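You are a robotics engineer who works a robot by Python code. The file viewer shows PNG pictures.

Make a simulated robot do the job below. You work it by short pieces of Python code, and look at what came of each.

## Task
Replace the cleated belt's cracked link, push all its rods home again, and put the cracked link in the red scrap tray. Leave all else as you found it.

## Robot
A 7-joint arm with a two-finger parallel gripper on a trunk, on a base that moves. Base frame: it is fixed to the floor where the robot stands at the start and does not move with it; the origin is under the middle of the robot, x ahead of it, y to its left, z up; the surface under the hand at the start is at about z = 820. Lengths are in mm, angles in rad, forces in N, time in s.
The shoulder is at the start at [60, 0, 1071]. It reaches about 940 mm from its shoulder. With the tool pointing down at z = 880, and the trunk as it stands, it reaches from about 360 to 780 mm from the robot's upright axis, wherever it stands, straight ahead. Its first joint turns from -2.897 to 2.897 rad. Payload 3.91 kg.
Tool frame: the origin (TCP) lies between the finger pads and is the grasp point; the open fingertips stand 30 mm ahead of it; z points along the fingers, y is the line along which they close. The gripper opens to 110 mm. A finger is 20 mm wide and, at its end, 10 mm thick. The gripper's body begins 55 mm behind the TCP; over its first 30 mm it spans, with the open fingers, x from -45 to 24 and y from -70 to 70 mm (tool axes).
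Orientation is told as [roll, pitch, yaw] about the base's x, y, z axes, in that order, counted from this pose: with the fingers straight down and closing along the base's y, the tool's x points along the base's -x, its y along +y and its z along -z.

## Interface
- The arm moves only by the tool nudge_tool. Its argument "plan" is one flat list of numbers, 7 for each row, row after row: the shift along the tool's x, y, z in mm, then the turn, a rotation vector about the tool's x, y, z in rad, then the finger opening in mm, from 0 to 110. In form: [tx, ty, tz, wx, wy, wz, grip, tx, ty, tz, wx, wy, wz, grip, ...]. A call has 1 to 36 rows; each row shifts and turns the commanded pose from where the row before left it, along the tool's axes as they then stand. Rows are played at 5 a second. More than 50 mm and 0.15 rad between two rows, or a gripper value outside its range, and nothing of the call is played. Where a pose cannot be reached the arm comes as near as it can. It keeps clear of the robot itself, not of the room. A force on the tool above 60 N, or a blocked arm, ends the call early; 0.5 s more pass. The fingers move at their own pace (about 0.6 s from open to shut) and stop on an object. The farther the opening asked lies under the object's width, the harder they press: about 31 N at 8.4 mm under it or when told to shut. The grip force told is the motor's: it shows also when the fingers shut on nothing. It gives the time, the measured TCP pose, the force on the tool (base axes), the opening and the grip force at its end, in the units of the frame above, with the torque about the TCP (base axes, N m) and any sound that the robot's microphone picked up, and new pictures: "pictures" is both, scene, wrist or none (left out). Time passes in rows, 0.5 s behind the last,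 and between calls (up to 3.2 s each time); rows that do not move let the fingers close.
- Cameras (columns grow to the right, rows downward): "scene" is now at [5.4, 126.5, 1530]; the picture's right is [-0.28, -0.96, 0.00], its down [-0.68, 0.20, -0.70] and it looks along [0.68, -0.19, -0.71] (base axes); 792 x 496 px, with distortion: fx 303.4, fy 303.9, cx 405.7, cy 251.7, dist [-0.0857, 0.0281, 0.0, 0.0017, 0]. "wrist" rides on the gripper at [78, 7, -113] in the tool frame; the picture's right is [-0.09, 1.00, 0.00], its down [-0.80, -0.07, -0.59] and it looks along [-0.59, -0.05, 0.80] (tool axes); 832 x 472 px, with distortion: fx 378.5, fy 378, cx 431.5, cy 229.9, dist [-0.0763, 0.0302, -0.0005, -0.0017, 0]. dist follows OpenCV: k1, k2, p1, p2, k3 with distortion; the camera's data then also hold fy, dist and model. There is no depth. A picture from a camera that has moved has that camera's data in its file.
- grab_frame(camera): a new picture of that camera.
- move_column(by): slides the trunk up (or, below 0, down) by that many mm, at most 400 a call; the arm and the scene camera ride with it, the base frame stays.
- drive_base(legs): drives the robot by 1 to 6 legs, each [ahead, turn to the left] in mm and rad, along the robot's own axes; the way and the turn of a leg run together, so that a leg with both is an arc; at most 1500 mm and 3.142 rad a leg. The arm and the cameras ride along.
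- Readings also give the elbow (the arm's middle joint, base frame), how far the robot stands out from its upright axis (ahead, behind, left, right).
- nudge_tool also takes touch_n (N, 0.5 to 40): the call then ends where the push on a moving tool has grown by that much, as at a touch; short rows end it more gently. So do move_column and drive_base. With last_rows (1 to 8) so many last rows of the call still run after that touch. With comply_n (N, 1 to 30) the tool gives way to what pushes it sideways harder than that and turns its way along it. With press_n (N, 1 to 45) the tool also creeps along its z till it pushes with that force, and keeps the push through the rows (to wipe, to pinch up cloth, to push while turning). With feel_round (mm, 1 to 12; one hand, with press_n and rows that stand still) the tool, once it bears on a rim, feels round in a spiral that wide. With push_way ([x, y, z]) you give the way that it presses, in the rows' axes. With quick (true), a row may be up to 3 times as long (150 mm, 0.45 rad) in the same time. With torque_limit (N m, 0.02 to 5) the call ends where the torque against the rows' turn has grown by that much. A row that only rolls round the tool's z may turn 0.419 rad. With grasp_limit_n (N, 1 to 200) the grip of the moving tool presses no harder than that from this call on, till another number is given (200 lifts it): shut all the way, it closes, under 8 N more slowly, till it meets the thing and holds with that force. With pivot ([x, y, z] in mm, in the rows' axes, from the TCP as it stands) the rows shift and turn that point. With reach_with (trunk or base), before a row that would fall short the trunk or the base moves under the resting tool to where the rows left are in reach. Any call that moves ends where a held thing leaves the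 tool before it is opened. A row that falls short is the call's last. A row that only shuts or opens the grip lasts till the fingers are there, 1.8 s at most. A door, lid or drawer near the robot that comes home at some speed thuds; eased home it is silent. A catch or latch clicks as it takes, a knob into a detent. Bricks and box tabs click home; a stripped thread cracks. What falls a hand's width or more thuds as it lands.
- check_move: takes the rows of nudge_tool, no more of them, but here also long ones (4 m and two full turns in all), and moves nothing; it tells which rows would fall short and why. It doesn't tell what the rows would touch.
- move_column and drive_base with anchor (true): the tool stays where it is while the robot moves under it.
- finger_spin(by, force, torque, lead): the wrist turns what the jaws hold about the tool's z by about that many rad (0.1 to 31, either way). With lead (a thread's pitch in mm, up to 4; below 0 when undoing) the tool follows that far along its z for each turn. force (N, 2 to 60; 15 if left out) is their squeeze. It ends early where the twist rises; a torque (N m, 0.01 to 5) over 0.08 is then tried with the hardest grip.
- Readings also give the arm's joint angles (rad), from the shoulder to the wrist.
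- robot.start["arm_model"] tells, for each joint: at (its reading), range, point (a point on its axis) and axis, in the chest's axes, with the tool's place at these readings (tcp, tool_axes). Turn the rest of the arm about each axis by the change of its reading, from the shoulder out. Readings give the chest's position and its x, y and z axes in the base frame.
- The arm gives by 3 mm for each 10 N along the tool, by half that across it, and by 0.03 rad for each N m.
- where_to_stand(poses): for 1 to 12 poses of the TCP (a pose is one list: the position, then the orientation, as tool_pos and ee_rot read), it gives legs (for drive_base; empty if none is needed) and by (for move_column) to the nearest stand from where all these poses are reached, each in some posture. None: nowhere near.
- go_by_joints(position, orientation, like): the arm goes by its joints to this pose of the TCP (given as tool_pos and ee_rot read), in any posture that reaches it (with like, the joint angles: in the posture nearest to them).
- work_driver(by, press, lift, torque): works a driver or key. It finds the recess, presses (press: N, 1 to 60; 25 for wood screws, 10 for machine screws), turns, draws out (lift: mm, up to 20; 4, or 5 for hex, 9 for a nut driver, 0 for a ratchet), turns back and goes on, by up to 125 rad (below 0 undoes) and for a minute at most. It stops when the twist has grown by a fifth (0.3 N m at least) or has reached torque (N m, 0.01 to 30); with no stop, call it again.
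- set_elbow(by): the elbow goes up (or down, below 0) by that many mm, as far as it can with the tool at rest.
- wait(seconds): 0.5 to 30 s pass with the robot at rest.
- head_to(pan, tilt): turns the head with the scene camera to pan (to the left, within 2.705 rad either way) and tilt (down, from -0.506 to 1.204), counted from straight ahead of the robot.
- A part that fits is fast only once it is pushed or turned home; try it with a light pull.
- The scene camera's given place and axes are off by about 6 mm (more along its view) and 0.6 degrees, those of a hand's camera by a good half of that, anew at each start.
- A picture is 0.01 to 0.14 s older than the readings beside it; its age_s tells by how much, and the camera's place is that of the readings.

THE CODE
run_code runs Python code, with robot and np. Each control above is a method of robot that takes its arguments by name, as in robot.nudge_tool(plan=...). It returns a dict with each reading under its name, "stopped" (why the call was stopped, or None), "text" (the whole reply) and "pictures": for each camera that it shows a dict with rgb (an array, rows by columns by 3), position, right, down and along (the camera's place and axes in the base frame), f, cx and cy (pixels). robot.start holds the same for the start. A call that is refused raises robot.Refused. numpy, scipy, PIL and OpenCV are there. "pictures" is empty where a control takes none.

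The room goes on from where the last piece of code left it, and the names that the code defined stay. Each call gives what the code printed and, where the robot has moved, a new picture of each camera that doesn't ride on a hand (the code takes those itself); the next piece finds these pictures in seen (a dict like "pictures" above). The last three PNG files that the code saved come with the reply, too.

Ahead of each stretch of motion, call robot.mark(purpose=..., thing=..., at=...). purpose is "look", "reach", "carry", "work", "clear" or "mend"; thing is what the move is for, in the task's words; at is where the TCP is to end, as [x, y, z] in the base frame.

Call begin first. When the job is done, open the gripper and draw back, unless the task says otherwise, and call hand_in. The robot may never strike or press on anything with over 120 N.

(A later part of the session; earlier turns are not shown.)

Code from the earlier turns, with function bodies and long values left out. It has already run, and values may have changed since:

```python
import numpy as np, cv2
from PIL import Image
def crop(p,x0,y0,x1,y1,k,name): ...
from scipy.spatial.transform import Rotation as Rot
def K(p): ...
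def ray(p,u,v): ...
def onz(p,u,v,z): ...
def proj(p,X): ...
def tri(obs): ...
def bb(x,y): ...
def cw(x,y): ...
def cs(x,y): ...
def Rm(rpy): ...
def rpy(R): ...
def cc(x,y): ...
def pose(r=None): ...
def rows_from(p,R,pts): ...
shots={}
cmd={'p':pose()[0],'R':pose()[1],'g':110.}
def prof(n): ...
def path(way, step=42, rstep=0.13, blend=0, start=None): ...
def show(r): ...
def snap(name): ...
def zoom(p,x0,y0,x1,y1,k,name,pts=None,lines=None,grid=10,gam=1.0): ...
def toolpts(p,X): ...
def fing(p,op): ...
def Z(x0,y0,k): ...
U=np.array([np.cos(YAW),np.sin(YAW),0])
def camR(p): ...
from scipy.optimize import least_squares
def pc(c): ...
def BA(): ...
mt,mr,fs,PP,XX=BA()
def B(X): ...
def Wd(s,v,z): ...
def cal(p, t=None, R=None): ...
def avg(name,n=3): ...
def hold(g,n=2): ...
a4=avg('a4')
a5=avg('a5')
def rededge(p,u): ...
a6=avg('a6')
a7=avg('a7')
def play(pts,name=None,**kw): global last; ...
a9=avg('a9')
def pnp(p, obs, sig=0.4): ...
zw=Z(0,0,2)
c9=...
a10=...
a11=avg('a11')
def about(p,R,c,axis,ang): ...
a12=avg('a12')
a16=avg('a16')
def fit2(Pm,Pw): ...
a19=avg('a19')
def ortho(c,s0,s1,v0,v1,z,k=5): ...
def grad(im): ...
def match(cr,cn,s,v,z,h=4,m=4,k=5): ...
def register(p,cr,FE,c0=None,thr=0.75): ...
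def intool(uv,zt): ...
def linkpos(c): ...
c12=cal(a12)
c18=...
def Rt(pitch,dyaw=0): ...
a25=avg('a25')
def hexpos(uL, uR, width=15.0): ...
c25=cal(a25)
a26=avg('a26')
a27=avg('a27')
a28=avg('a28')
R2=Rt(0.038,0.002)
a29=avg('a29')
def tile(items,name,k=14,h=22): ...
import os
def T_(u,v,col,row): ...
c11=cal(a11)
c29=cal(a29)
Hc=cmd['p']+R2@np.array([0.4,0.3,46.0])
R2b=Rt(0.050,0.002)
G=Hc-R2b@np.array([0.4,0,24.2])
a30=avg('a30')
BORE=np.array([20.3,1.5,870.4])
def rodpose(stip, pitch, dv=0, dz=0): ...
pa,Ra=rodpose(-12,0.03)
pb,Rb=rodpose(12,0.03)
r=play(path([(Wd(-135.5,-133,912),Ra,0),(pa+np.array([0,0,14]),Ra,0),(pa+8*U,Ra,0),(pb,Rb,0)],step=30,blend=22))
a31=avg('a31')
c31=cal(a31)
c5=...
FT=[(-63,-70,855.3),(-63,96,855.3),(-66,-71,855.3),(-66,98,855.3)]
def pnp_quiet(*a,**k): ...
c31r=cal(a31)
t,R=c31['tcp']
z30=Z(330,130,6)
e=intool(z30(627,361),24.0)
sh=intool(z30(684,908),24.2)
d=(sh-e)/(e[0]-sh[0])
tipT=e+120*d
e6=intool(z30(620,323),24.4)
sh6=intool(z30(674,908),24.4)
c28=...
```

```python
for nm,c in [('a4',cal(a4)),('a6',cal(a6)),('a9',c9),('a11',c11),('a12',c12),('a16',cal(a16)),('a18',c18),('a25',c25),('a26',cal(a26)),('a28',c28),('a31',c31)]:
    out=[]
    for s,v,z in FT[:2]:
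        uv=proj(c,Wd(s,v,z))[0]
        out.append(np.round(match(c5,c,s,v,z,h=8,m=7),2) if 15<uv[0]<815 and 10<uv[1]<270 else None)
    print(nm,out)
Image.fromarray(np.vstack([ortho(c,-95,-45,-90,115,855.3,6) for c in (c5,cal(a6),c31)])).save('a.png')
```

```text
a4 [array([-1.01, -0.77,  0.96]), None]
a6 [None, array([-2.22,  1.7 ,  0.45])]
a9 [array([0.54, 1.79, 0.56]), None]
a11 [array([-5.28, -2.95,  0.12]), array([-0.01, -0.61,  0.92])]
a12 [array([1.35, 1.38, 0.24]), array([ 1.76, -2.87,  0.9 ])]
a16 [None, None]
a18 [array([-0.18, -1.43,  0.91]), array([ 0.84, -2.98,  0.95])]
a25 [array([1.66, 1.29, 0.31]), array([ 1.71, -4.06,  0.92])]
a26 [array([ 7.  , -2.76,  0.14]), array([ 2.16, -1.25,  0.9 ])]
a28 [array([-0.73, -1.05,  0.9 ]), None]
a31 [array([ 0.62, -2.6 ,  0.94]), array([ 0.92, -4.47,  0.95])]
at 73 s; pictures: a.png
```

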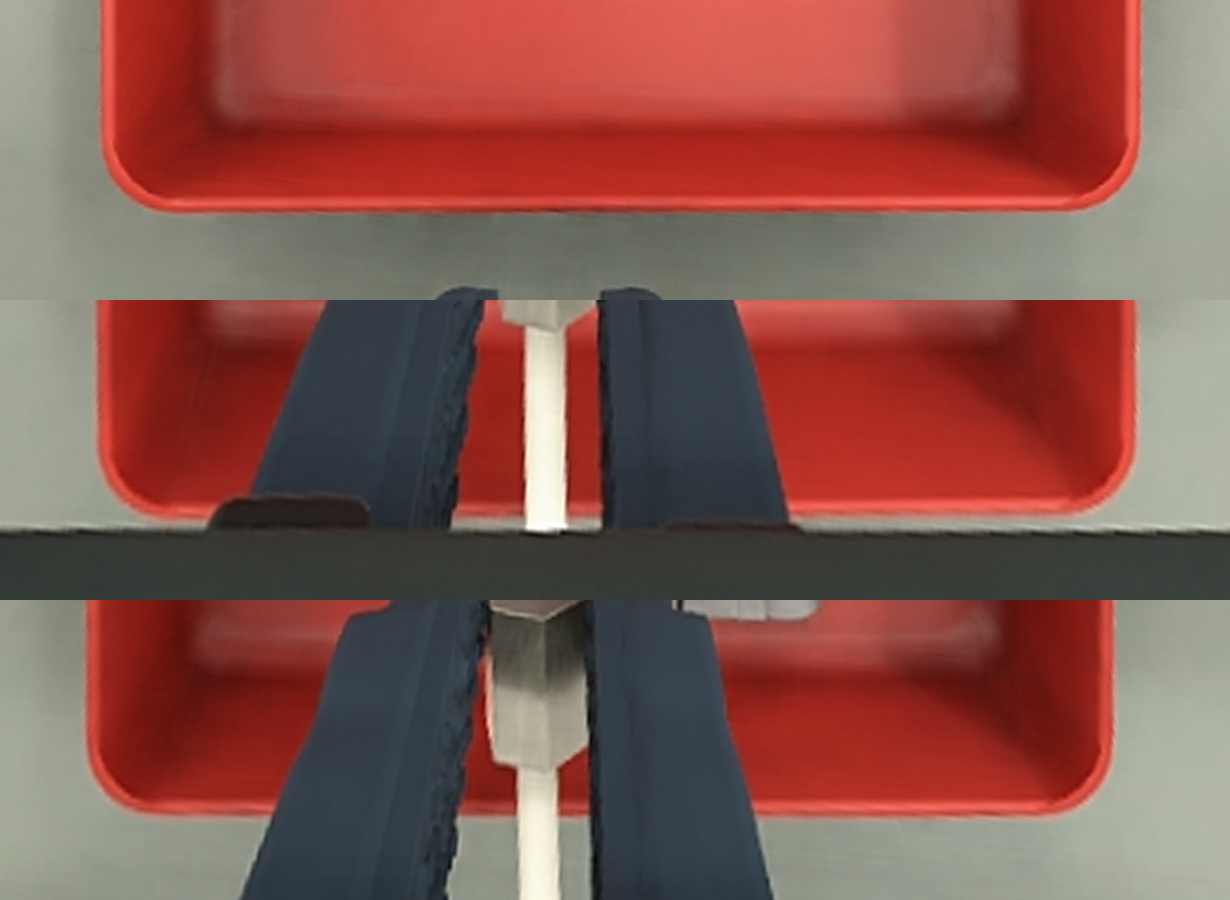

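```python
Image.fromarray(np.hstack([ortho(c,-190,-70,-25,65,838.2,5) for c in (c31,c25,c18,c29)])).save('a.png')
tile([(a25,676,243),(a25,700,287),(a26,692,258),(a26,720,308),(a29,803,329),(a30,822,358)],'b.png',k=12); os.remove('t.png')
```

```text
at 73 s; pictures: a.png, b.png
```

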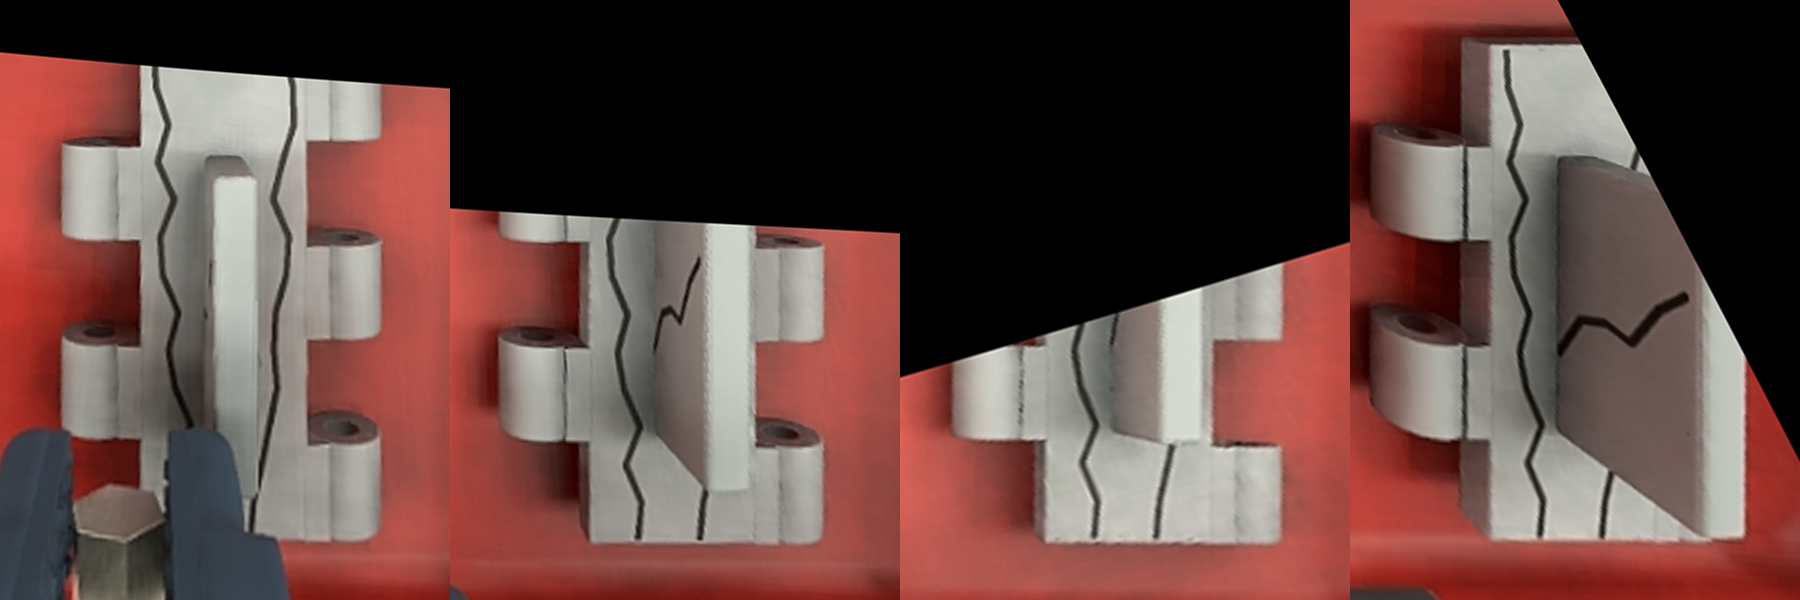

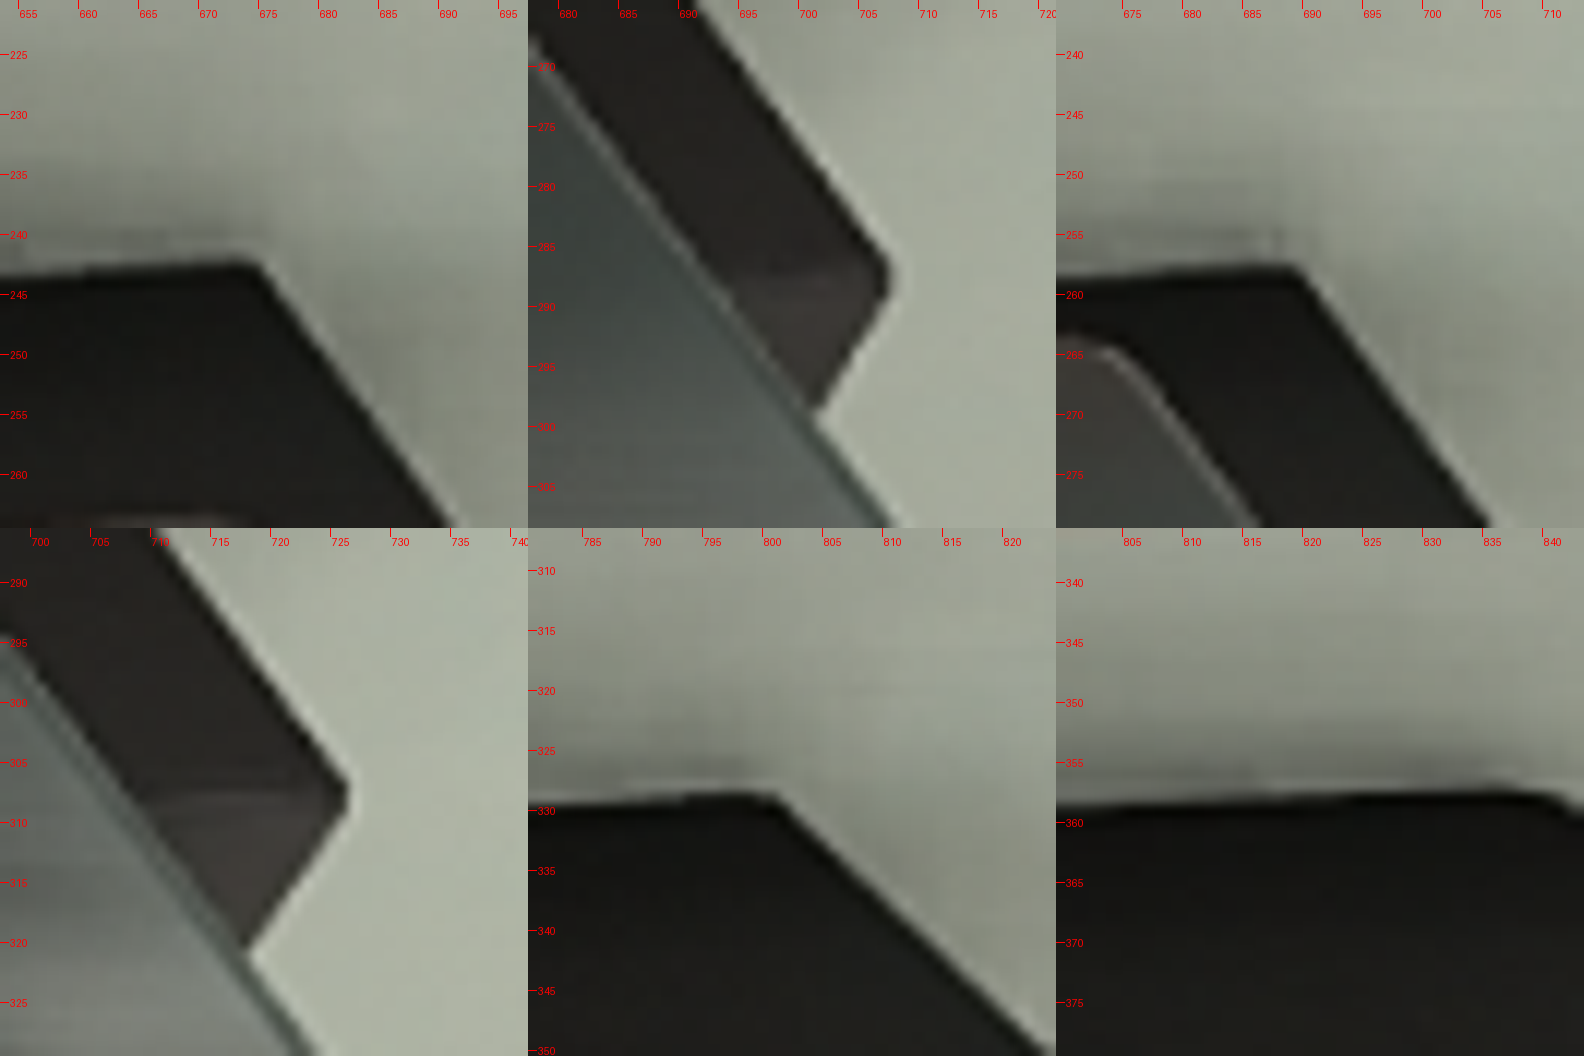

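```python
LF={f'k{i}':(-190+y/5,-25+x/5,838.2) for i,(x,y) in enumerate([(168,124),(160,162),(174,200),(161,240),(178,314),(170,355),(275,200),(290,235),(275,342),(141,239),(141,348),(141,438),(307,140),(307,245),(307,339)])}
LF2={f'm{i}':(-190+y/5,-25+x/5,838.2) for i,(x,y) in enumerate([(188,425),(176,466),(190,502),(189,538),(141,541),(252,538)])}
TF={'tR':(-63,-70,855.3),'tL':(-63,96,855.3)}
views={'a18':c18,'a19':cal(a19),'a25':c25,'a26':cal(a26),'a27':cal(a27),'a28':c28,'a29':c29,'a30':cal(a30),'a31':c31}
O2={k:{} for k in views}; X0={}
for ref,FF,h,m in((c31,LF,3.5,3.5),(c25,LF2,3.5,3.5),(c31,TF,8,6)):
    for n,(s,v,z) in FF.items():
        X0[n]=Wd(s,v,z)
        for k,c in views.items():
            uv=proj(c,np.array([Wd(s+a*h,v+b*h,z) for a in(-1,1) for b in(-1,1)]))
            if uv[:,0].min()<3 or uv[:,0].max()>828 or uv[:,1].min()<3 or uv[:,1].max()>275: continue
            ds,dv,q=match(ref,c,s,v,z,h=h,m=m)
            if q>0.8 and max(abs(ds),abs(dv))<m-0.3: O2[k][n]=proj(c,Wd(s+ds,v+dv,z))[0]
O2['a18'].update(bFRb=zw(634,302),bFRt=zw(600,356),bFLb=zw(1190,436),bFLt=zw(1228,500),bore1=zw(1193,503))
O2['a19'].update(bFRb=zw(632,185),bFRt=zw(595,229),bFLb=zw(1235,344),bFLt=zw(1283,404),bore1=zw(1247,404))
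O2['a25'].update(bFLb=(674.8,242.2),bFLt=(708.3,287.5)); O2['a26'].update(bFLb=(689.7,257.4),bFLt=(726.9,308)); O2['a29'].update(bFLb=(801.2,328.4),p1tL=zw(1654,806),h1=zw(1540,766))
O2['a30'].update(h1=zw(1606,847))
O2['a28'].update(bFRb=zw(636,378),bFRt=zw(593,469),bFLb=zw(1472,304),bFLt=zw(1590,385),p1tL=zw(1493,398),bore1=zw(1535,410))
O2['a27'].update(bFRb=zw(639,389),bFRt=zw(599,483),bFLb=zw(1465,317),bFLt=zw(1579,400),p1tL=zw(1484,413),bore1=zw(1524,425))
print({k:len(v) for k,v in O2.items()})
def BA2():
    V_=list(O2); names=[n for n in X0 if sum(n in o for o in O2.values())>1]; jn=sorted({n for o in O2.values() for n in o if n in XX}); names+=jn
    Xi=np.array([X0[n] if n in X0 else XX[n] for n in names]); base={v:cal(shots[v])['tcp'] for v in V_}
    def un(x):
        P={v:(base[v][0]+x[6*i:6*i+3],Rot.from_rotvec(x[6*i+3:6*i+6]).as_matrix()@base[v][1]) for i,v in enumerate(V_)}
        return P,dict(zip(names,Xi+x[6*len(V_):].reshape(-1,3)))
    def res(x,vb=False):
        P,X=un(x); r=[(x[:6*len(V_)].reshape(-1,6)/[.9,.9,.9,.0025,.0025,.0025]).ravel()]
        r+=[(X[n]-XX[n])/0.35 for n in jn]
        for i,v in enumerate(V_):
            t,R=P[v]; ns=[n for n in O2[v] if n in X]
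            if not ns: continue
            e=pc((np.array([X[n] for n in ns])-(t+R@mt))@(R@mr))-np.array([O2[v][n] for n in ns])
            r.append((e/np.array([[0.8 if n[0]=='t' else 0.35] for n in ns])).ravel())
            if vb: print(v,'rms %.2f'%np.sqrt((e**2).mean()),x[6*i:6*i+3].round(2),x[6*i+3:6*i+6].round(4))
        return np.concatenate(r)
    x=least_squares(res,np.zeros(6*len(V_)+Xi.size),loss='soft_l1',f_scale=1.5,x_scale='jac').x; res(x,True); return un(x)
P2,X2=BA2()
t,R=P2['a31']; print('tcp',B(t),rpy(R),'tip',B(t+R@tipT)); print({n:B(X2[n]).round(1) for n in('tR','tL','k4','m0') if n in X2})
t,R=P2['a30']; print('at grasp: end',B(t+R@e),'tip',B(t+R@tipT))
```

```text
{'a18': 15, 'a19': 6, 'a25': 13, 'a26': 15, 'a27': 6, 'a28': 6, 'a29': 17, 'a30': 12, 'a31': 18}
a18 rms 0.20 [-0.49  0.23  0.33] [-0.001  0.002 -0.001]
a19 rms 0.13 [ 0.87 -0.26 -0.15] [ 0.001 -0.001 -0.003]
a25 rms 0.69 [-0.33  1.24  0.01] [ 0.     0.001 -0.002]
a26 rms 0.80 [-0.27  0.18 -1.12] [ 0.    -0.001  0.001]
a27 rms 0.24 [-0.57 -0.59 -0.31] [-0.  0.  0.]
a28 rms 0.11 [-0.47 -0.18  0.23] [ 0.     0.001 -0.   ]
a29 rms 0.26 [ 0.49  0.77 -0.16] [ 0.    -0.002  0.003]
a30 rms 0.11 [ 0.43  0.56 -0.04] [-0.001 -0.     0.003]
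a31 rms 0.67 [-0.17  0.78  1.01] [ 0.001 -0.001 -0.002]
tcp [-107.866    0.511  900.349] [ 0.004  0.03  -0.114] tip [ 11.605   1.554 872.35 ]
{'tR': array([-64.2, -68.8, 857.4]), 'tL': array([-64.2,  96. , 857.6]), 'k4': array([-127.2,   11.5,  838.3]), 'm0': array([-105.5,   13.7,  838.3])}
at grasp: end [-136.497 -135.545  828.278] tip [ -16.658 -134.262  822.164]
at 73 s; pictures: none, as the robot has not moved
```

```python
robot.mark(purpose='work',thing='loose rod',at=list(Wd(-2.5,1.2,894)))
p0=B(cmd['p']); print(p0)
pts=[(Wd(p0[0]+d,p0[1]-0.4,p0[2]-min(1.4,0.7*d)-0.03*d),Rb,0) for d in (2,4,6,8,10,12,14,16.5,19,22)]
r=play(pts,touch_n=3)
a32=avg('a32'); zoom(a32,330,130,540,290,6,'a.png')
```

```text
[-107.298    1.2    898.37 ]
t: 75.0
tool_pos: [523.7, 196.3, 898.6]
ee_rot: [-0.001, 0.029, -0.11]
contact_force: [-0.1, -0.2, -0.3]
moment: [0.0, 0.0, -0.01]
opening: 14.7
finger_force: 31.0
joint angles: [-0.333, 0.574, 0.122, 1.965, -0.082, 0.632, 0.616]
elbow: [329.3, 81.8, 1369.6]
joints allow a turn about the tool's z of: [3.316, -4.538]
trunk travel left (down, up): [-515.0, 95.0]
robot x, y, heading: [44.1, -2.1, 0.0]
stands out: [544.0, 250.0, 258.0, 258.0]
chest position: [44.7, -0.6, 1070.8]
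chest axes: [[1.0, 0.0002, -0.0001], [-0.0002, 1.0, -0.0001], [0.0001, 0.0001, 1.0]]
head pan, tilt: [-0.281, 0.791]
stopped in row 6: the force on the tool changed by as much as was asked; the commanded pose now lies on the row's line, as far along as the tool got
t 75.0 pos [523.7, 196.3, 898.6] rot [-0.001, 0.029, -0.11] F [-0.1, -0.2, -0.3] M [0.0, 0.0, -0.01] open 14.7 grip 31.0 stopped stopped in row 6: the force on the tool changed by as much as was asked; the commanded pose now lies on the row's line, as far along as the tool got {}
cmd [-101.     0.8  896.8] read [-100.9   -0.3  898.6]
at 75 s; pictures: scene, w.png, a.png
```

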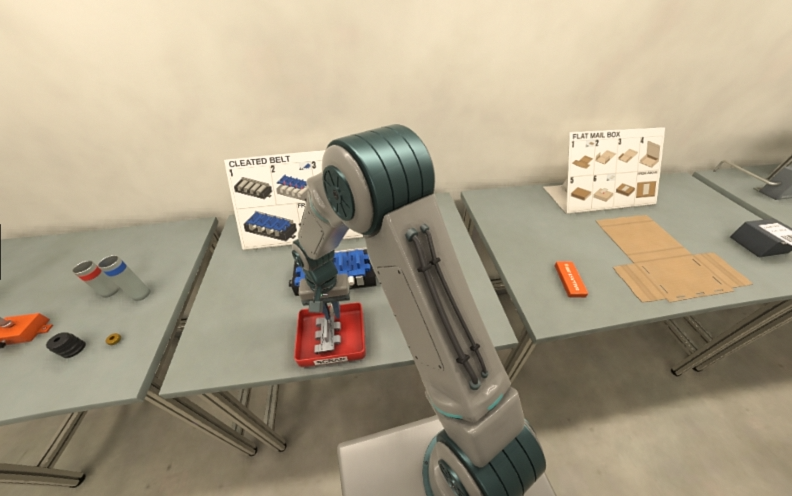

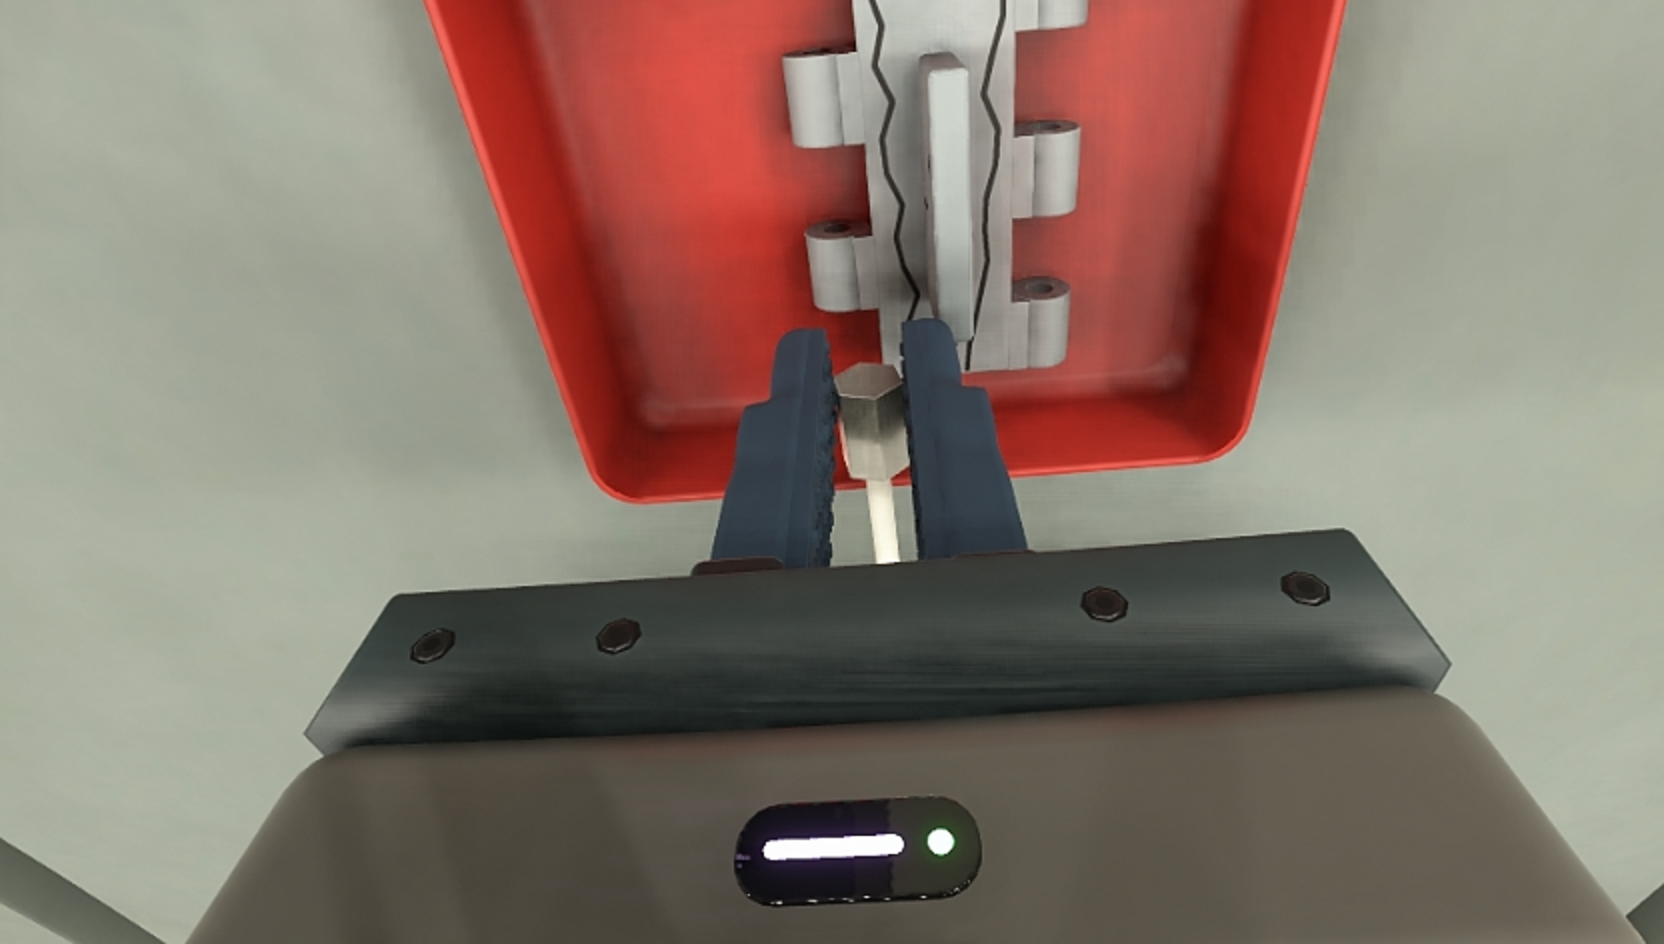

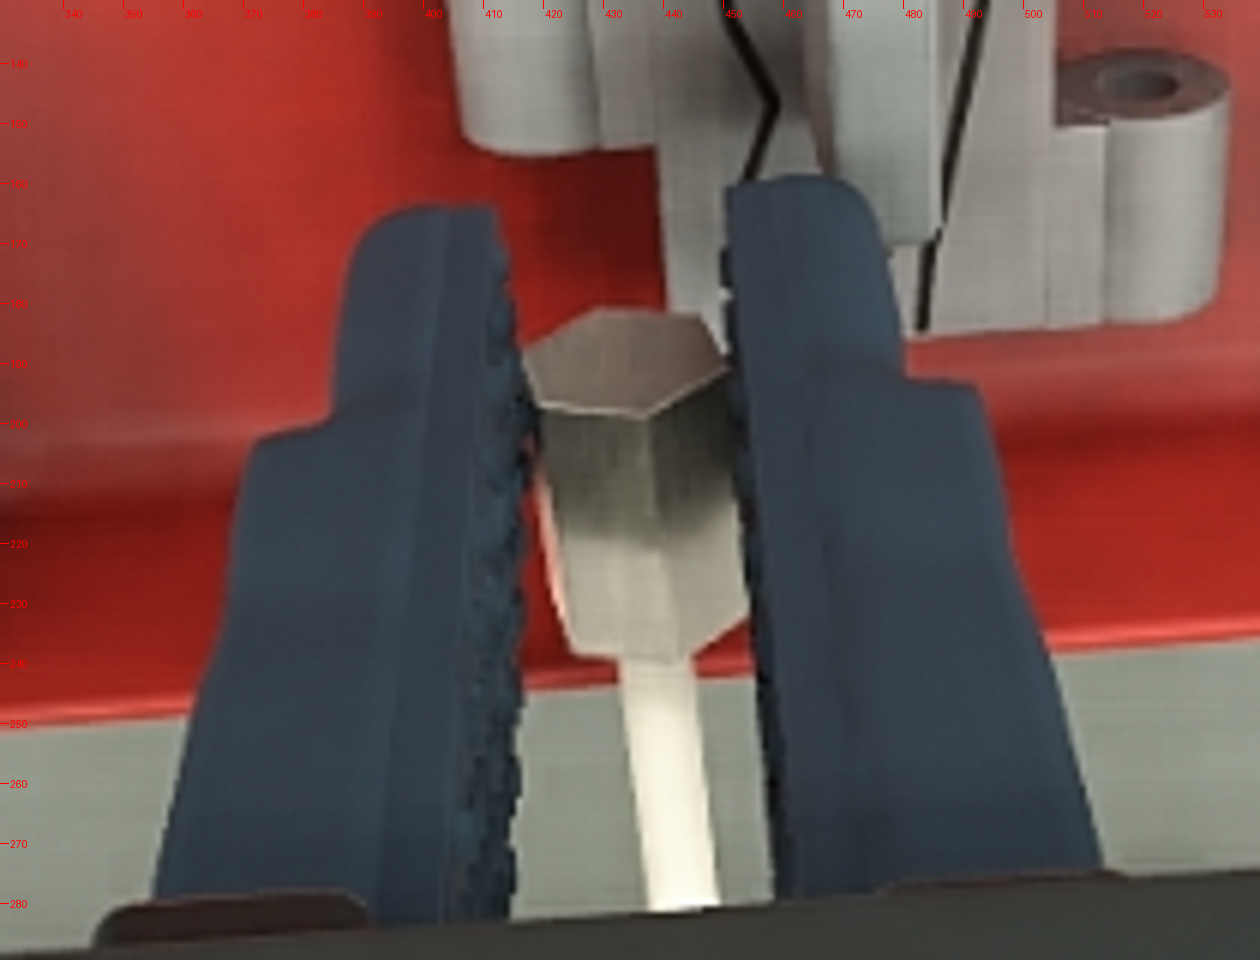

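```python
c10=pnp(a10,[(XX[n],proj(c28,XX[n])[0]+d) for n,d in []] or [(XX['bFRb'],Z(300,130,4)(58,218)),(XX['p4bR'],Z(300,130,4)(268,233)),(XX['bore4'],Z(300,130,4)(155,566)),(XX['h1'],Z(300,130,4)(1494,148))])
FJ=[(20.4,-120.7,862.3),(20.4,124,862),(11,36.3,877),(11,18,877),(11,69.5,877),(11,87.5,877),(19.5,-120,819.3),(19,122.8,819.3),(20,61.3,878.2),(20,10.7,878.2),(11,-15,877),(11,-84,843)]
c10=register(a10,c28,FJ,thr=0.7)
print('tray a10 vs a28',np.round(match(c28,c10,-63,-70,857,h=7,m=4),2))
c27=register(a27,c28,FJ,thr=0.7); print('tray a27 vs a28',np.round(match(c28,c27,-63,-70,857,h=7,m=4),2))
c4r=register(a4,c28,FJ,thr=0.7); print('tray a4 vs a28',np.round(match(c28,c4r,-63,-70,857,h=7,m=4),2))
print('a5 vs a4', [np.round(match(c4r,c5,s,v,857,h=7,m=4),2) for s,v,z in FT[:1]])
Image.fromarray(np.vstack([ortho(c,-80,-50,-90,115,857,7) for c in (c4r,c10,c28,c5,cal(a6),c31,cal(a32))])).save('a.png')
```

```text
pnp shift [ 0.088  0.088 -0.819  0.    -0.    -0.001] res [-0.4  0.3  0.2  0.4 -0.  -1.6  0.1  0.1]
pnp shift [-0.23   0.113 -0.486 -0.002 -0.001 -0.002] res [-0.1 -0.4  0.  -0.   0.1 -0.2 -0.   0.2  0.1 -0.1 -0.  -0.1  0.   0.1
 -0.1  0.1 -0.1 -0.1  0.1  0.3 -0.   0. ]
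pnp shift [-0.217  0.13  -0.501 -0.002 -0.001 -0.002] res [-0.1 -0.2 -0.   0.   0.1 -0.1 -0.1  0.1  0.1 -0.1  0.1 -0.   0.1  0.1
 -0.1  0.1 -0.1 -0.   0.1  0.2 -0.  -0. ]
11 tcp [ -1.36 -49.44 894.54] rpy [-0.002 -0.004 -0.115]
tray a10 vs a28 [-0.22  1.67  0.98]
pnp shift [-0.696 -0.146  0.149 -0.003  0.001 -0.002] res [-0.   0.  -0.1 -0.1 -0.  -0.  -0.1 -0.1 -0.  -0.1 -0.1  0.3  0.1 -0.1
 -0.   0.1  0.2 -0.1  0.1 -0.2  0.1  0.4 -0.3 -0. ]
pnp shift [-0.723 -0.142  0.15  -0.003  0.001 -0.002] res [-0.   0.  -0.2  0.1  0.  -0.  -0.  -0.  -0.  -0.1 -0.1  0.3  0.  -0.
  0.1 -0.   0.3 -0.2  0.1 -0.2  0.1  0.2 -0.2  0. ]
12 tcp [ -8.55 -50.41 896.14] rpy [ 0.004 -0.006 -0.12 ]
tray a27 vs a28 [-0.05 -0.11  0.98]
pnp shift [ 0.371  0.489 -0.237  0.003 -0.002 -0.002] res [-1.6 -0.9 -0.4  0.3  0.1  0.5  0.4 -0.5  1.1  0.2]
pnp shift [ 0.38   0.484 -0.256  0.004 -0.002 -0.002] res [-1.7 -0.8 -0.4  0.3  0.2  0.5  0.5 -0.4  0.9  0.2]
5 tcp [ -1.07   1.83 894.58] rpy [ 0.007 -0.002 -0.114]
tray a4 vs a28 [0.   1.98 0.96]
a5 vs a4 [array([ 0.34, -0.33,  0.96])]
at 75 s; pictures: a.png
```

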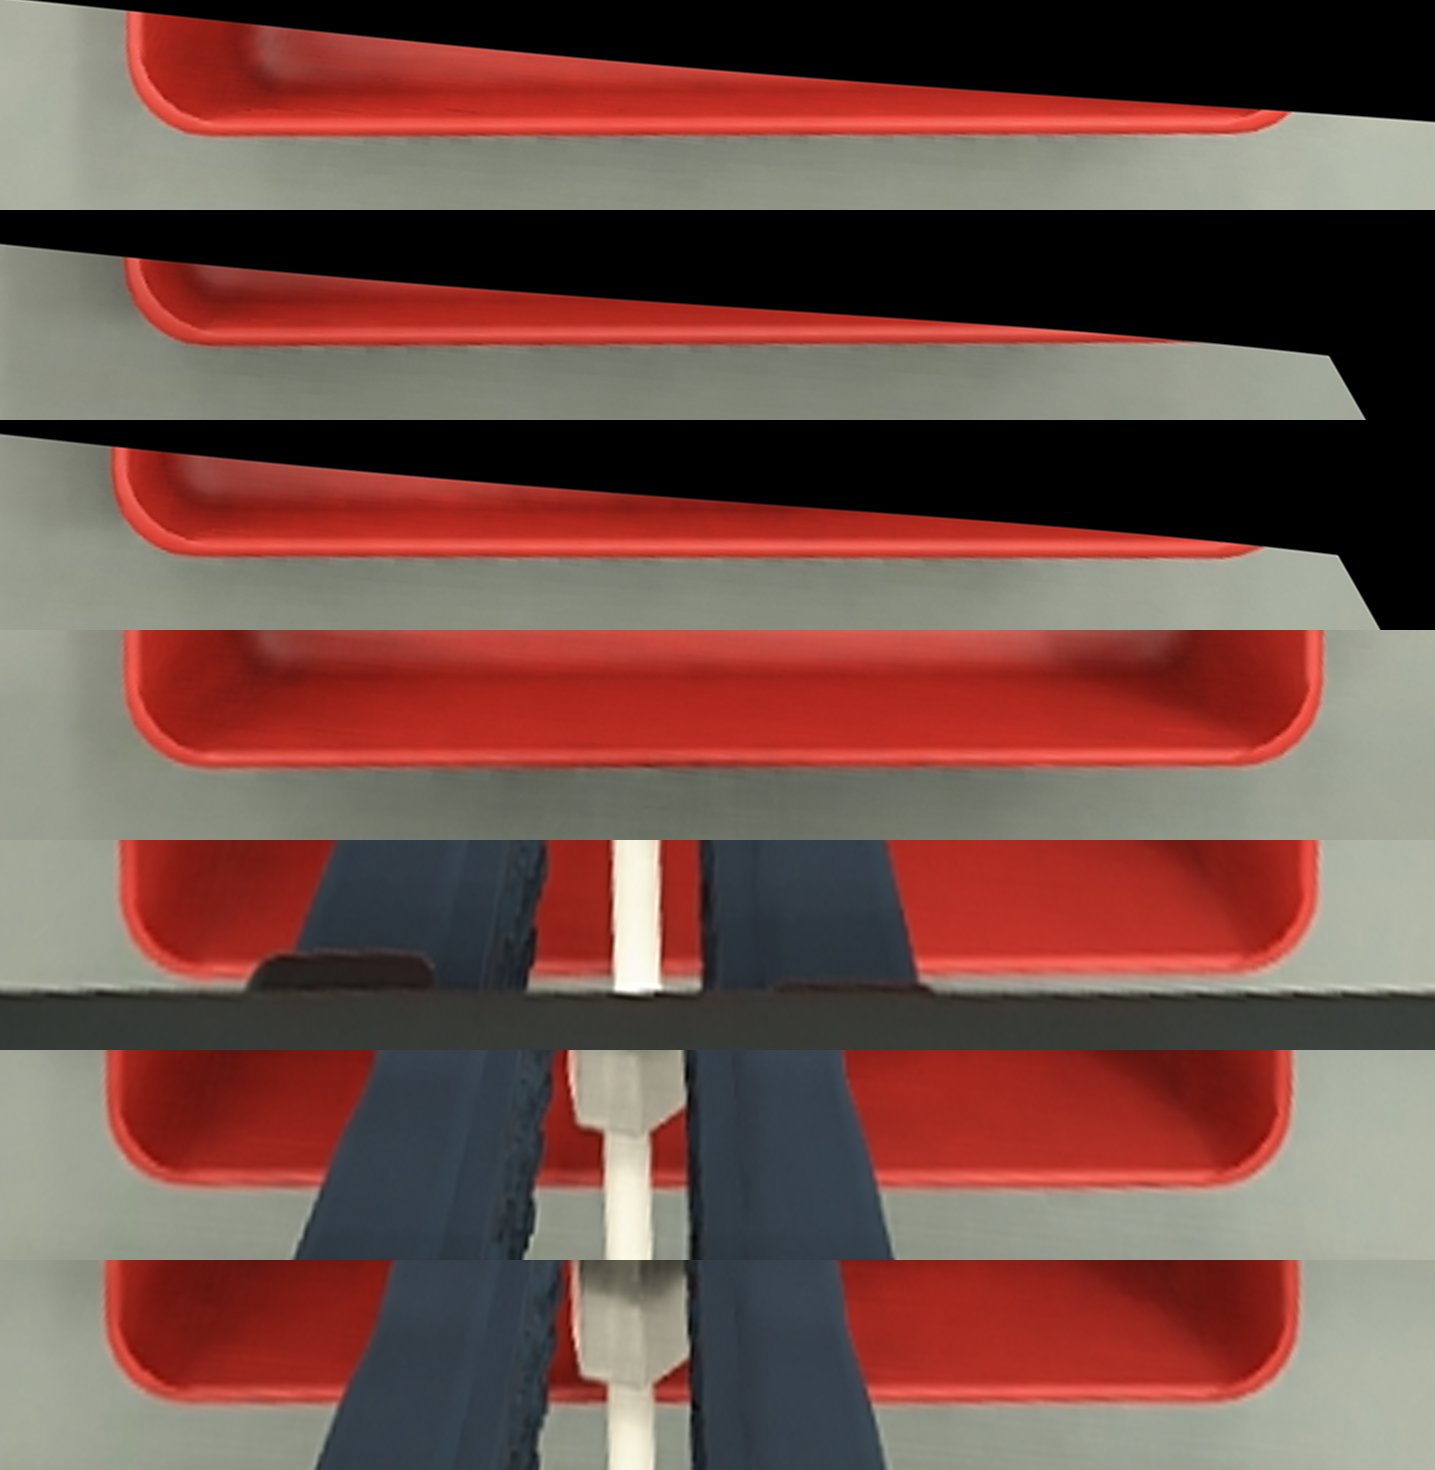

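```python
from scipy.ndimage import map_coordinates, gaussian_filter
def rodmodel(x,Rh=7.5,L=22.):
    # x: end centre (3), pitch (tip toward +z), yaw (tip toward +y), roll
    Q=Rot.from_euler('zyx',[-x[4],x[3],0]).as_matrix(); ax=Q@np.array([-1.,0,0]); ey=Q@np.array([0,1.,0]); ez=Q@np.array([0,0,1.])
    ang=x[5]+np.arange(6)*np.pi/3
    E=x[:3]+Rh*(np.cos(ang)[:,None]*ey-np.sin(ang)[:,None]*ez); S=E+L*ax
    return E,S,ax,ey
def samples(x,Rh,L,rs):
    E,S,ax,ey=rodmodel(x,Rh,L); segs=[]
    for i in (0,1,2,3,4,5): segs.append((E[i],E[(i+1)%6],(.3,.8) if i in(0,3) else ((.2,.7) if i in (2,5) else (.2,.8)),6))
    segs.append((S[0],S[1],(.3,.8),6)); segs.append((S[1],S[2],(.6,.88),4))
    for sg in (-1,1): segs.append((x[:3]+30*ax+sg*rs*ey,x[:3]+51*ax+sg*rs*ey,(0,1),12))
    P=[];N=[];I=[]
    for j,(a,b,(f0,f1),n) in enumerate(segs):
        f=np.linspace(f0,f1,n)[:,None]; uv=pc((a+f*(b-a)-mt)@mr); d=uv[-1]-uv[0]; d/=np.linalg.norm(d)
        P.append(uv); N.append(np.tile([-d[1],d[0]],(n,1))); I+=[j]*n
    return np.vstack(P),np.vstack(N),np.array(I)
def fitrod(p,x0,name,Rh=7.5,L=22.,rs=3.0,zsig=1.0):
    img=p['rgb'].astype(float); x=np.array(x0,float)
    for it in range(5):
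        P,N,I=samples(x,Rh,L,rs); tt=np.arange(-2.5,2.51,.1) if it<2 else np.arange(-1.5,1.51,.1)
        Q=P[:,None]+tt[None,:,None]*N[:,None]
        pr=np.stack([map_coordinates(img[...,c],[Q[...,1],Q[...,0]],order=3) for c in range(3)],-1)
        g=np.linalg.norm(np.gradient(pr,axis=1),axis=2); 
        w=np.maximum(g-0.5*g.max(1,keepdims=True),0)**2; off=(w*tt).sum(1)/w.sum(1); T=P+off[:,None]*N
        ridge=np.isin(I,(0,1,2))
        lum=pr.mean(2); lum=lum-np.linspace(0,1,len(tt))[None]*(lum[:,-1:]-lum[:,:1])-lum[:,:1]
        w2=np.maximum(lum-.5*lum.max(1,keepdims=True),0)**2+1e-9; off2=(w2*tt).sum(1)/w2.sum(1); T[ridge]=(P+off2[:,None]*N)[ridge]
        f=lambda y:np.r_[((samples(y,Rh,L,rs)[0]-T)*N).sum(1)/0.25,(y[2]-x0[2])/zsig*3]
        s=least_squares(f,x,loss='soft_l1',x_scale=[1,1,1,.02,.02,.1]); x=s.x
    print(name,x.round(4),'tip',(x[:3]+120*rodmodel(x)[2]).round(2),'res',[round(float(s.fun[:-1][I==j].mean()*.25),2) for j in range(10)])
    return x,T
ims=[]
for nm,p,x0 in [('a5',a5,[2.6,0,24.4,0,0,-.17]),('a6',a6,[2.6,0,24.4,0,0,-.17]),('a7',a7,[2.6,0,24.4,0,0,-.17]),('a11',a11,[1.7,0,24.4,0,0,-.08]),('a26',a26,[-.5,0.2,24.8,0,0,-.05]),('a30',a30,[-.2,.2,24,0,0,-.2]),('a31',a31,[-.2,.2,24,0,0,-.2]),('a32',a32,[-.2,.2,24,0,0,-.2])]:
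    x,T=fitrod(p,x0,nm)
    if nm in('a6','a11','a30','a32'):
        zoom(p,408,168,462,285,9,'t.png',pts=T); ims.append(np.array(Image.open('t.png')))
os.remove('t.png'); Image.fromarray(np.hstack(ims)).save('a.png')
```

```text
a5 [ 5.444  0.263 19.869  0.003 -0.009  0.314] tip [-114.55   -0.78   20.22] res [-0.18, 0.18, 0.22, -0.62, 0.18, 0.47, 0.12, -0.09, 0.06, -0.12]
a6 [ 5.378  0.167 19.941  0.005 -0.003  0.3  ] tip [-114.62   -0.2    20.53] res [-0.1, 0.13, 0.15, -0.01, -0.0, 0.44, 0.3, -0.22, 0.1, -0.17]
a7 [ 5.316  0.188 20.076  0.007 -0.004  0.297] tip [-114.68   -0.32   20.87] res [-0.12, 0.16, 0.13, 0.09, -0.11, 0.49, 0.23, -0.09, 0.19, -0.24]
a11 [ 4.635  0.183 19.992  0.019 -0.     0.246] tip [-115.34    0.16   22.32] res [-0.07, 0.07, 0.16, 0.03, -0.08, 0.35, 0.32, -0.94, 0.02, -0.1]
a26 [ 1.566  0.119 20.883  0.025  0.009  0.207] tip [-118.39    1.21   23.89] res [-0.14, 0.19, 0.04, 0.12, -0.11, 0.39, 0.23, -0.23, 0.05, -0.15]
a30 [ 1.841  0.264 20.733  0.03   0.005  0.221] tip [-118.1     0.9    24.35] res [-0.05, 0.11, 0.37, 0.24, -0.16, 0.55, 0.19, -0.08, 0.24, -0.32]
a31 [ 2.476  0.2   19.792  0.034  0.008  0.277] tip [-117.45    1.11   23.89] res [-0.09, 0.1, 0.13, 0.08, -0.07, 0.45, 0.18, -0.09, 0.26, -0.36]
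a32 [ 2.386  0.204 19.944  0.035  0.007  0.28 ] tip [-117.54    1.09   24.19] res [-0.1, 0.1, 0.15, 0.1, -0.11, 0.41, 0.24, -0.15, 0.23, -0.39]
at 75 s; pictures: a.png
```

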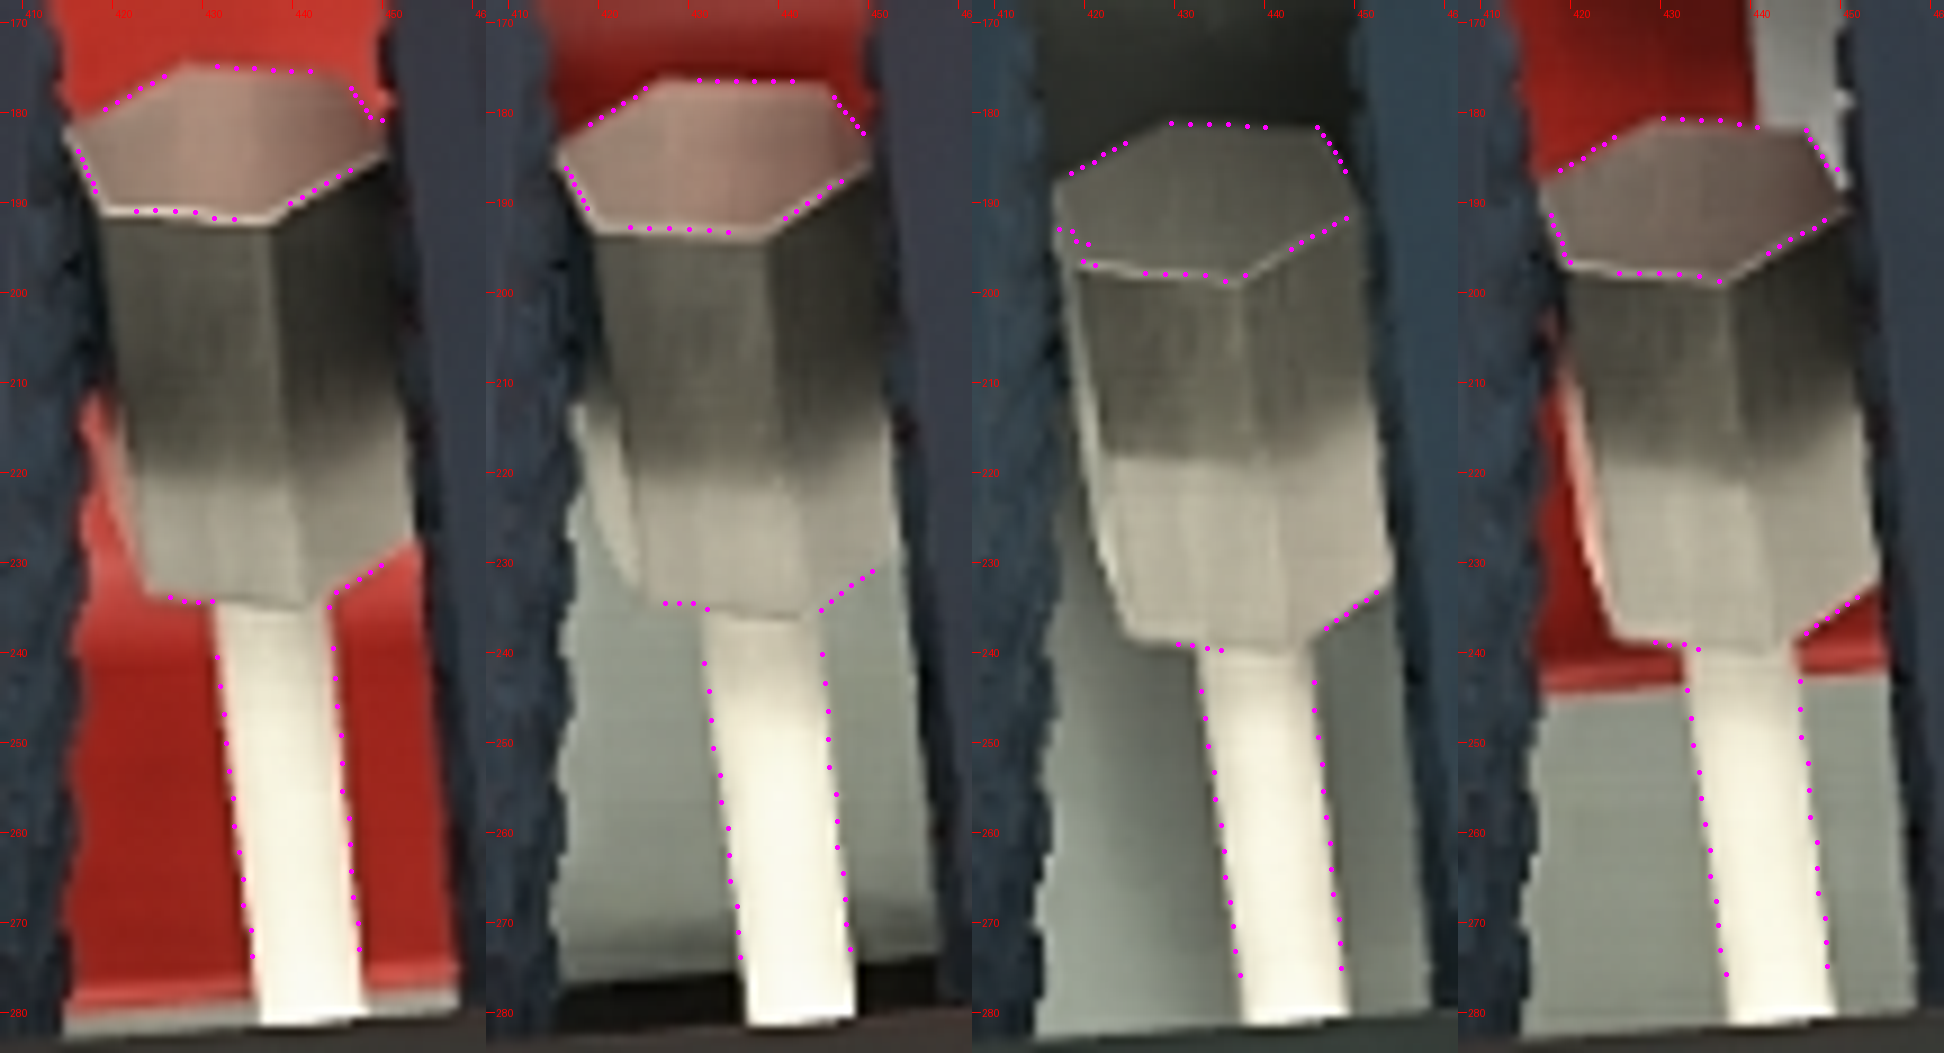

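```python
def samples(x,Rh,L,rs):
    E,S,ax,ey=rodmodel(x,Rh,L); segs=[]
    for i in (0,1,2,3,4,5): segs.append((E[i],E[(i+1)%6],(.35,.8) if i in(0,3) else ((.2,.65) if i in (2,5) else (.2,.8)),6))
    segs.append((S[0],S[1],(.25,.65),6)); segs.append((S[1],S[2],(.72,.9),4))
    P=[];N=[];I=[]
    for j,(a,b,(f0,f1),n) in enumerate(segs):
        f=np.linspace(f0,f1,n)[:,None]; uv=pc((a+f*(b-a)-mt)@mr); d=uv[-1]-uv[0]; d/=np.linalg.norm(d)
        P.append(uv); N.append(np.tile([-d[1],d[0]],(n,1))); I+=[j]*n
    return np.vstack(P),np.vstack(N),np.array(I)
import warnings; warnings.simplefilter('ignore')
ims=[]
for nm,p,x0,exp in [('a4',a4,[3.4,-.3,24.2,0,0,.27],.002),('a9',a9,[1.6,.2,42.2,0,0,.2],.003),('a10',a10,[1.7,0,24.2,0,0,.22],.004),('a6',a6,[2.6,0,24.4,0,0,.29],None),('a11',a11,[1.7,0,24.2,0,0,.22],None),('a12',a12,[2.4,-2,24.8,0,0,.15],None),('a25',a25,[0,-.7,41.5,0,0,.15],.012),('a26',a26,[-.5,0.2,24.8,0,0,.18],None),('a27',a27,[-.5,0.2,24.8,0,0,.18],None),('a29',a29,[0.4,.3,46,0,0,.29],.011),('a30',a30,[-.2,.2,24,0,0,.29],.004),('a31',a31,[-.2,.2,24,0,0,.29],None),('a32',a32,[-.2,.2,24,0,0,.29],None)]:
    x,T=fitrod(p,x0,nm+' exp %s'%exp,Rh=7.8,L=22.7,zsig=.3)
    if nm in('a4','a10','a29','a32'):
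        zoom(p,408,150,462,250,9,'t.png',pts=T); ims.append(np.array(Image.open('t.png')))
os.remove('t.png'); Image.fromarray(np.hstack(ims)).save('a.png')
```

```text
a4 exp 0.002 [ 3.868 -0.329 24.262  0.017 -0.008  0.294] tip [-116.11   -1.25   26.24] res [-0.07, -0.02, 0.08, -0.06, -0.34, 0.16, -0.09, -0.16, nan, nan]
a9 exp 0.003 [ 2.003  0.286 42.237  0.027  0.015  0.261] tip [-117.94    2.03   45.44] res [-0.13, 0.11, -0.04, -0.04, -0.17, 0.1, -0.1, -0.03, nan, nan]
a10 exp 0.004 [ 2.31   0.015 24.235  0.019  0.017  0.229] tip [-117.65    2.03   26.51] res [-0.1, 0.08, -0.01, 0.04, -0.31, 0.43, -0.05, -0.09, nan, nan]
a6 exp None [ 2.854 -0.012 24.419  0.005  0.009  0.301] tip [-117.14    1.04   25.  ] res [-0.05, 0.05, 0.02, 0.01, -0.12, 0.29, -0.03, -0.09, nan, nan]
a11 exp None [ 2.224  0.024 24.271  0.025  0.018  0.259] tip [-117.72    2.12   27.24] res [-0.01, -0.05, 0.0, 0.03, -0.34, -0.0, 0.03, -0.91, nan, nan]
a12 exp None [ 2.499 -2.066 25.015  0.019  0.02   0.181] tip [-117.46    0.34   27.28] res [-0.15, 0.03, -0.05, -0.12, -0.32, 0.05, -0.18, -0.28, nan, nan]
a25 exp 0.012 [ 0.059 -0.736 41.712  0.009 -0.022  0.22 ] tip [-119.91   -3.39   42.76] res [-0.1, -0.02, 0.03, -0.36, -0.34, 0.11, -0.2, -0.38, nan, nan]
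a26 exp None [-0.766 -0.032 24.905  0.032  0.019  0.206] tip [-120.68    2.27   28.72] res [-0.17, 0.08, -0.11, -0.0, -0.38, 0.03, -0.02, -0.28, nan, nan]
a27 exp None [-0.726 -0.024 24.896  0.024  0.015  0.209] tip [-120.68    1.77   27.72] res [-0.12, 0.05, -0.07, -0.05, -0.25, 0.02, -0.03, -0.28, nan, nan]
a29 exp 0.011 [ 0.411  0.168 46.255  0.033 -0.022  0.395] tip [-119.49   -2.54   50.2 ] res [-0.23, 0.07, -0.04, -0.44, -0.23, 0.06, -0.32, -0.28, nan, nan]
a30 exp 0.004 [-0.091 -0.073 24.153  0.027  0.011  0.397] tip [-120.04    1.25   27.44] res [-0.06, -0.14, 0.31, -0.38, -0.38, 0.24, -0.3, -0.21, nan, nan]
a31 exp None [-0.124  0.064 24.366  0.029  0.013  0.293] tip [-120.06    1.67   27.86] res [-0.2, 0.06, -0.07, -0.17, -0.35, 0.21, -0.13, -0.21, nan, nan]
a32 exp None [-0.205  0.05  24.486  0.026  0.008  0.308] tip [-120.16    1.06   27.67] res [-0.2, 0.09, -0.11, -0.13, -0.33, 0.1, -0.09, -0.27, nan, nan]
at 75 s; pictures: a.png
```

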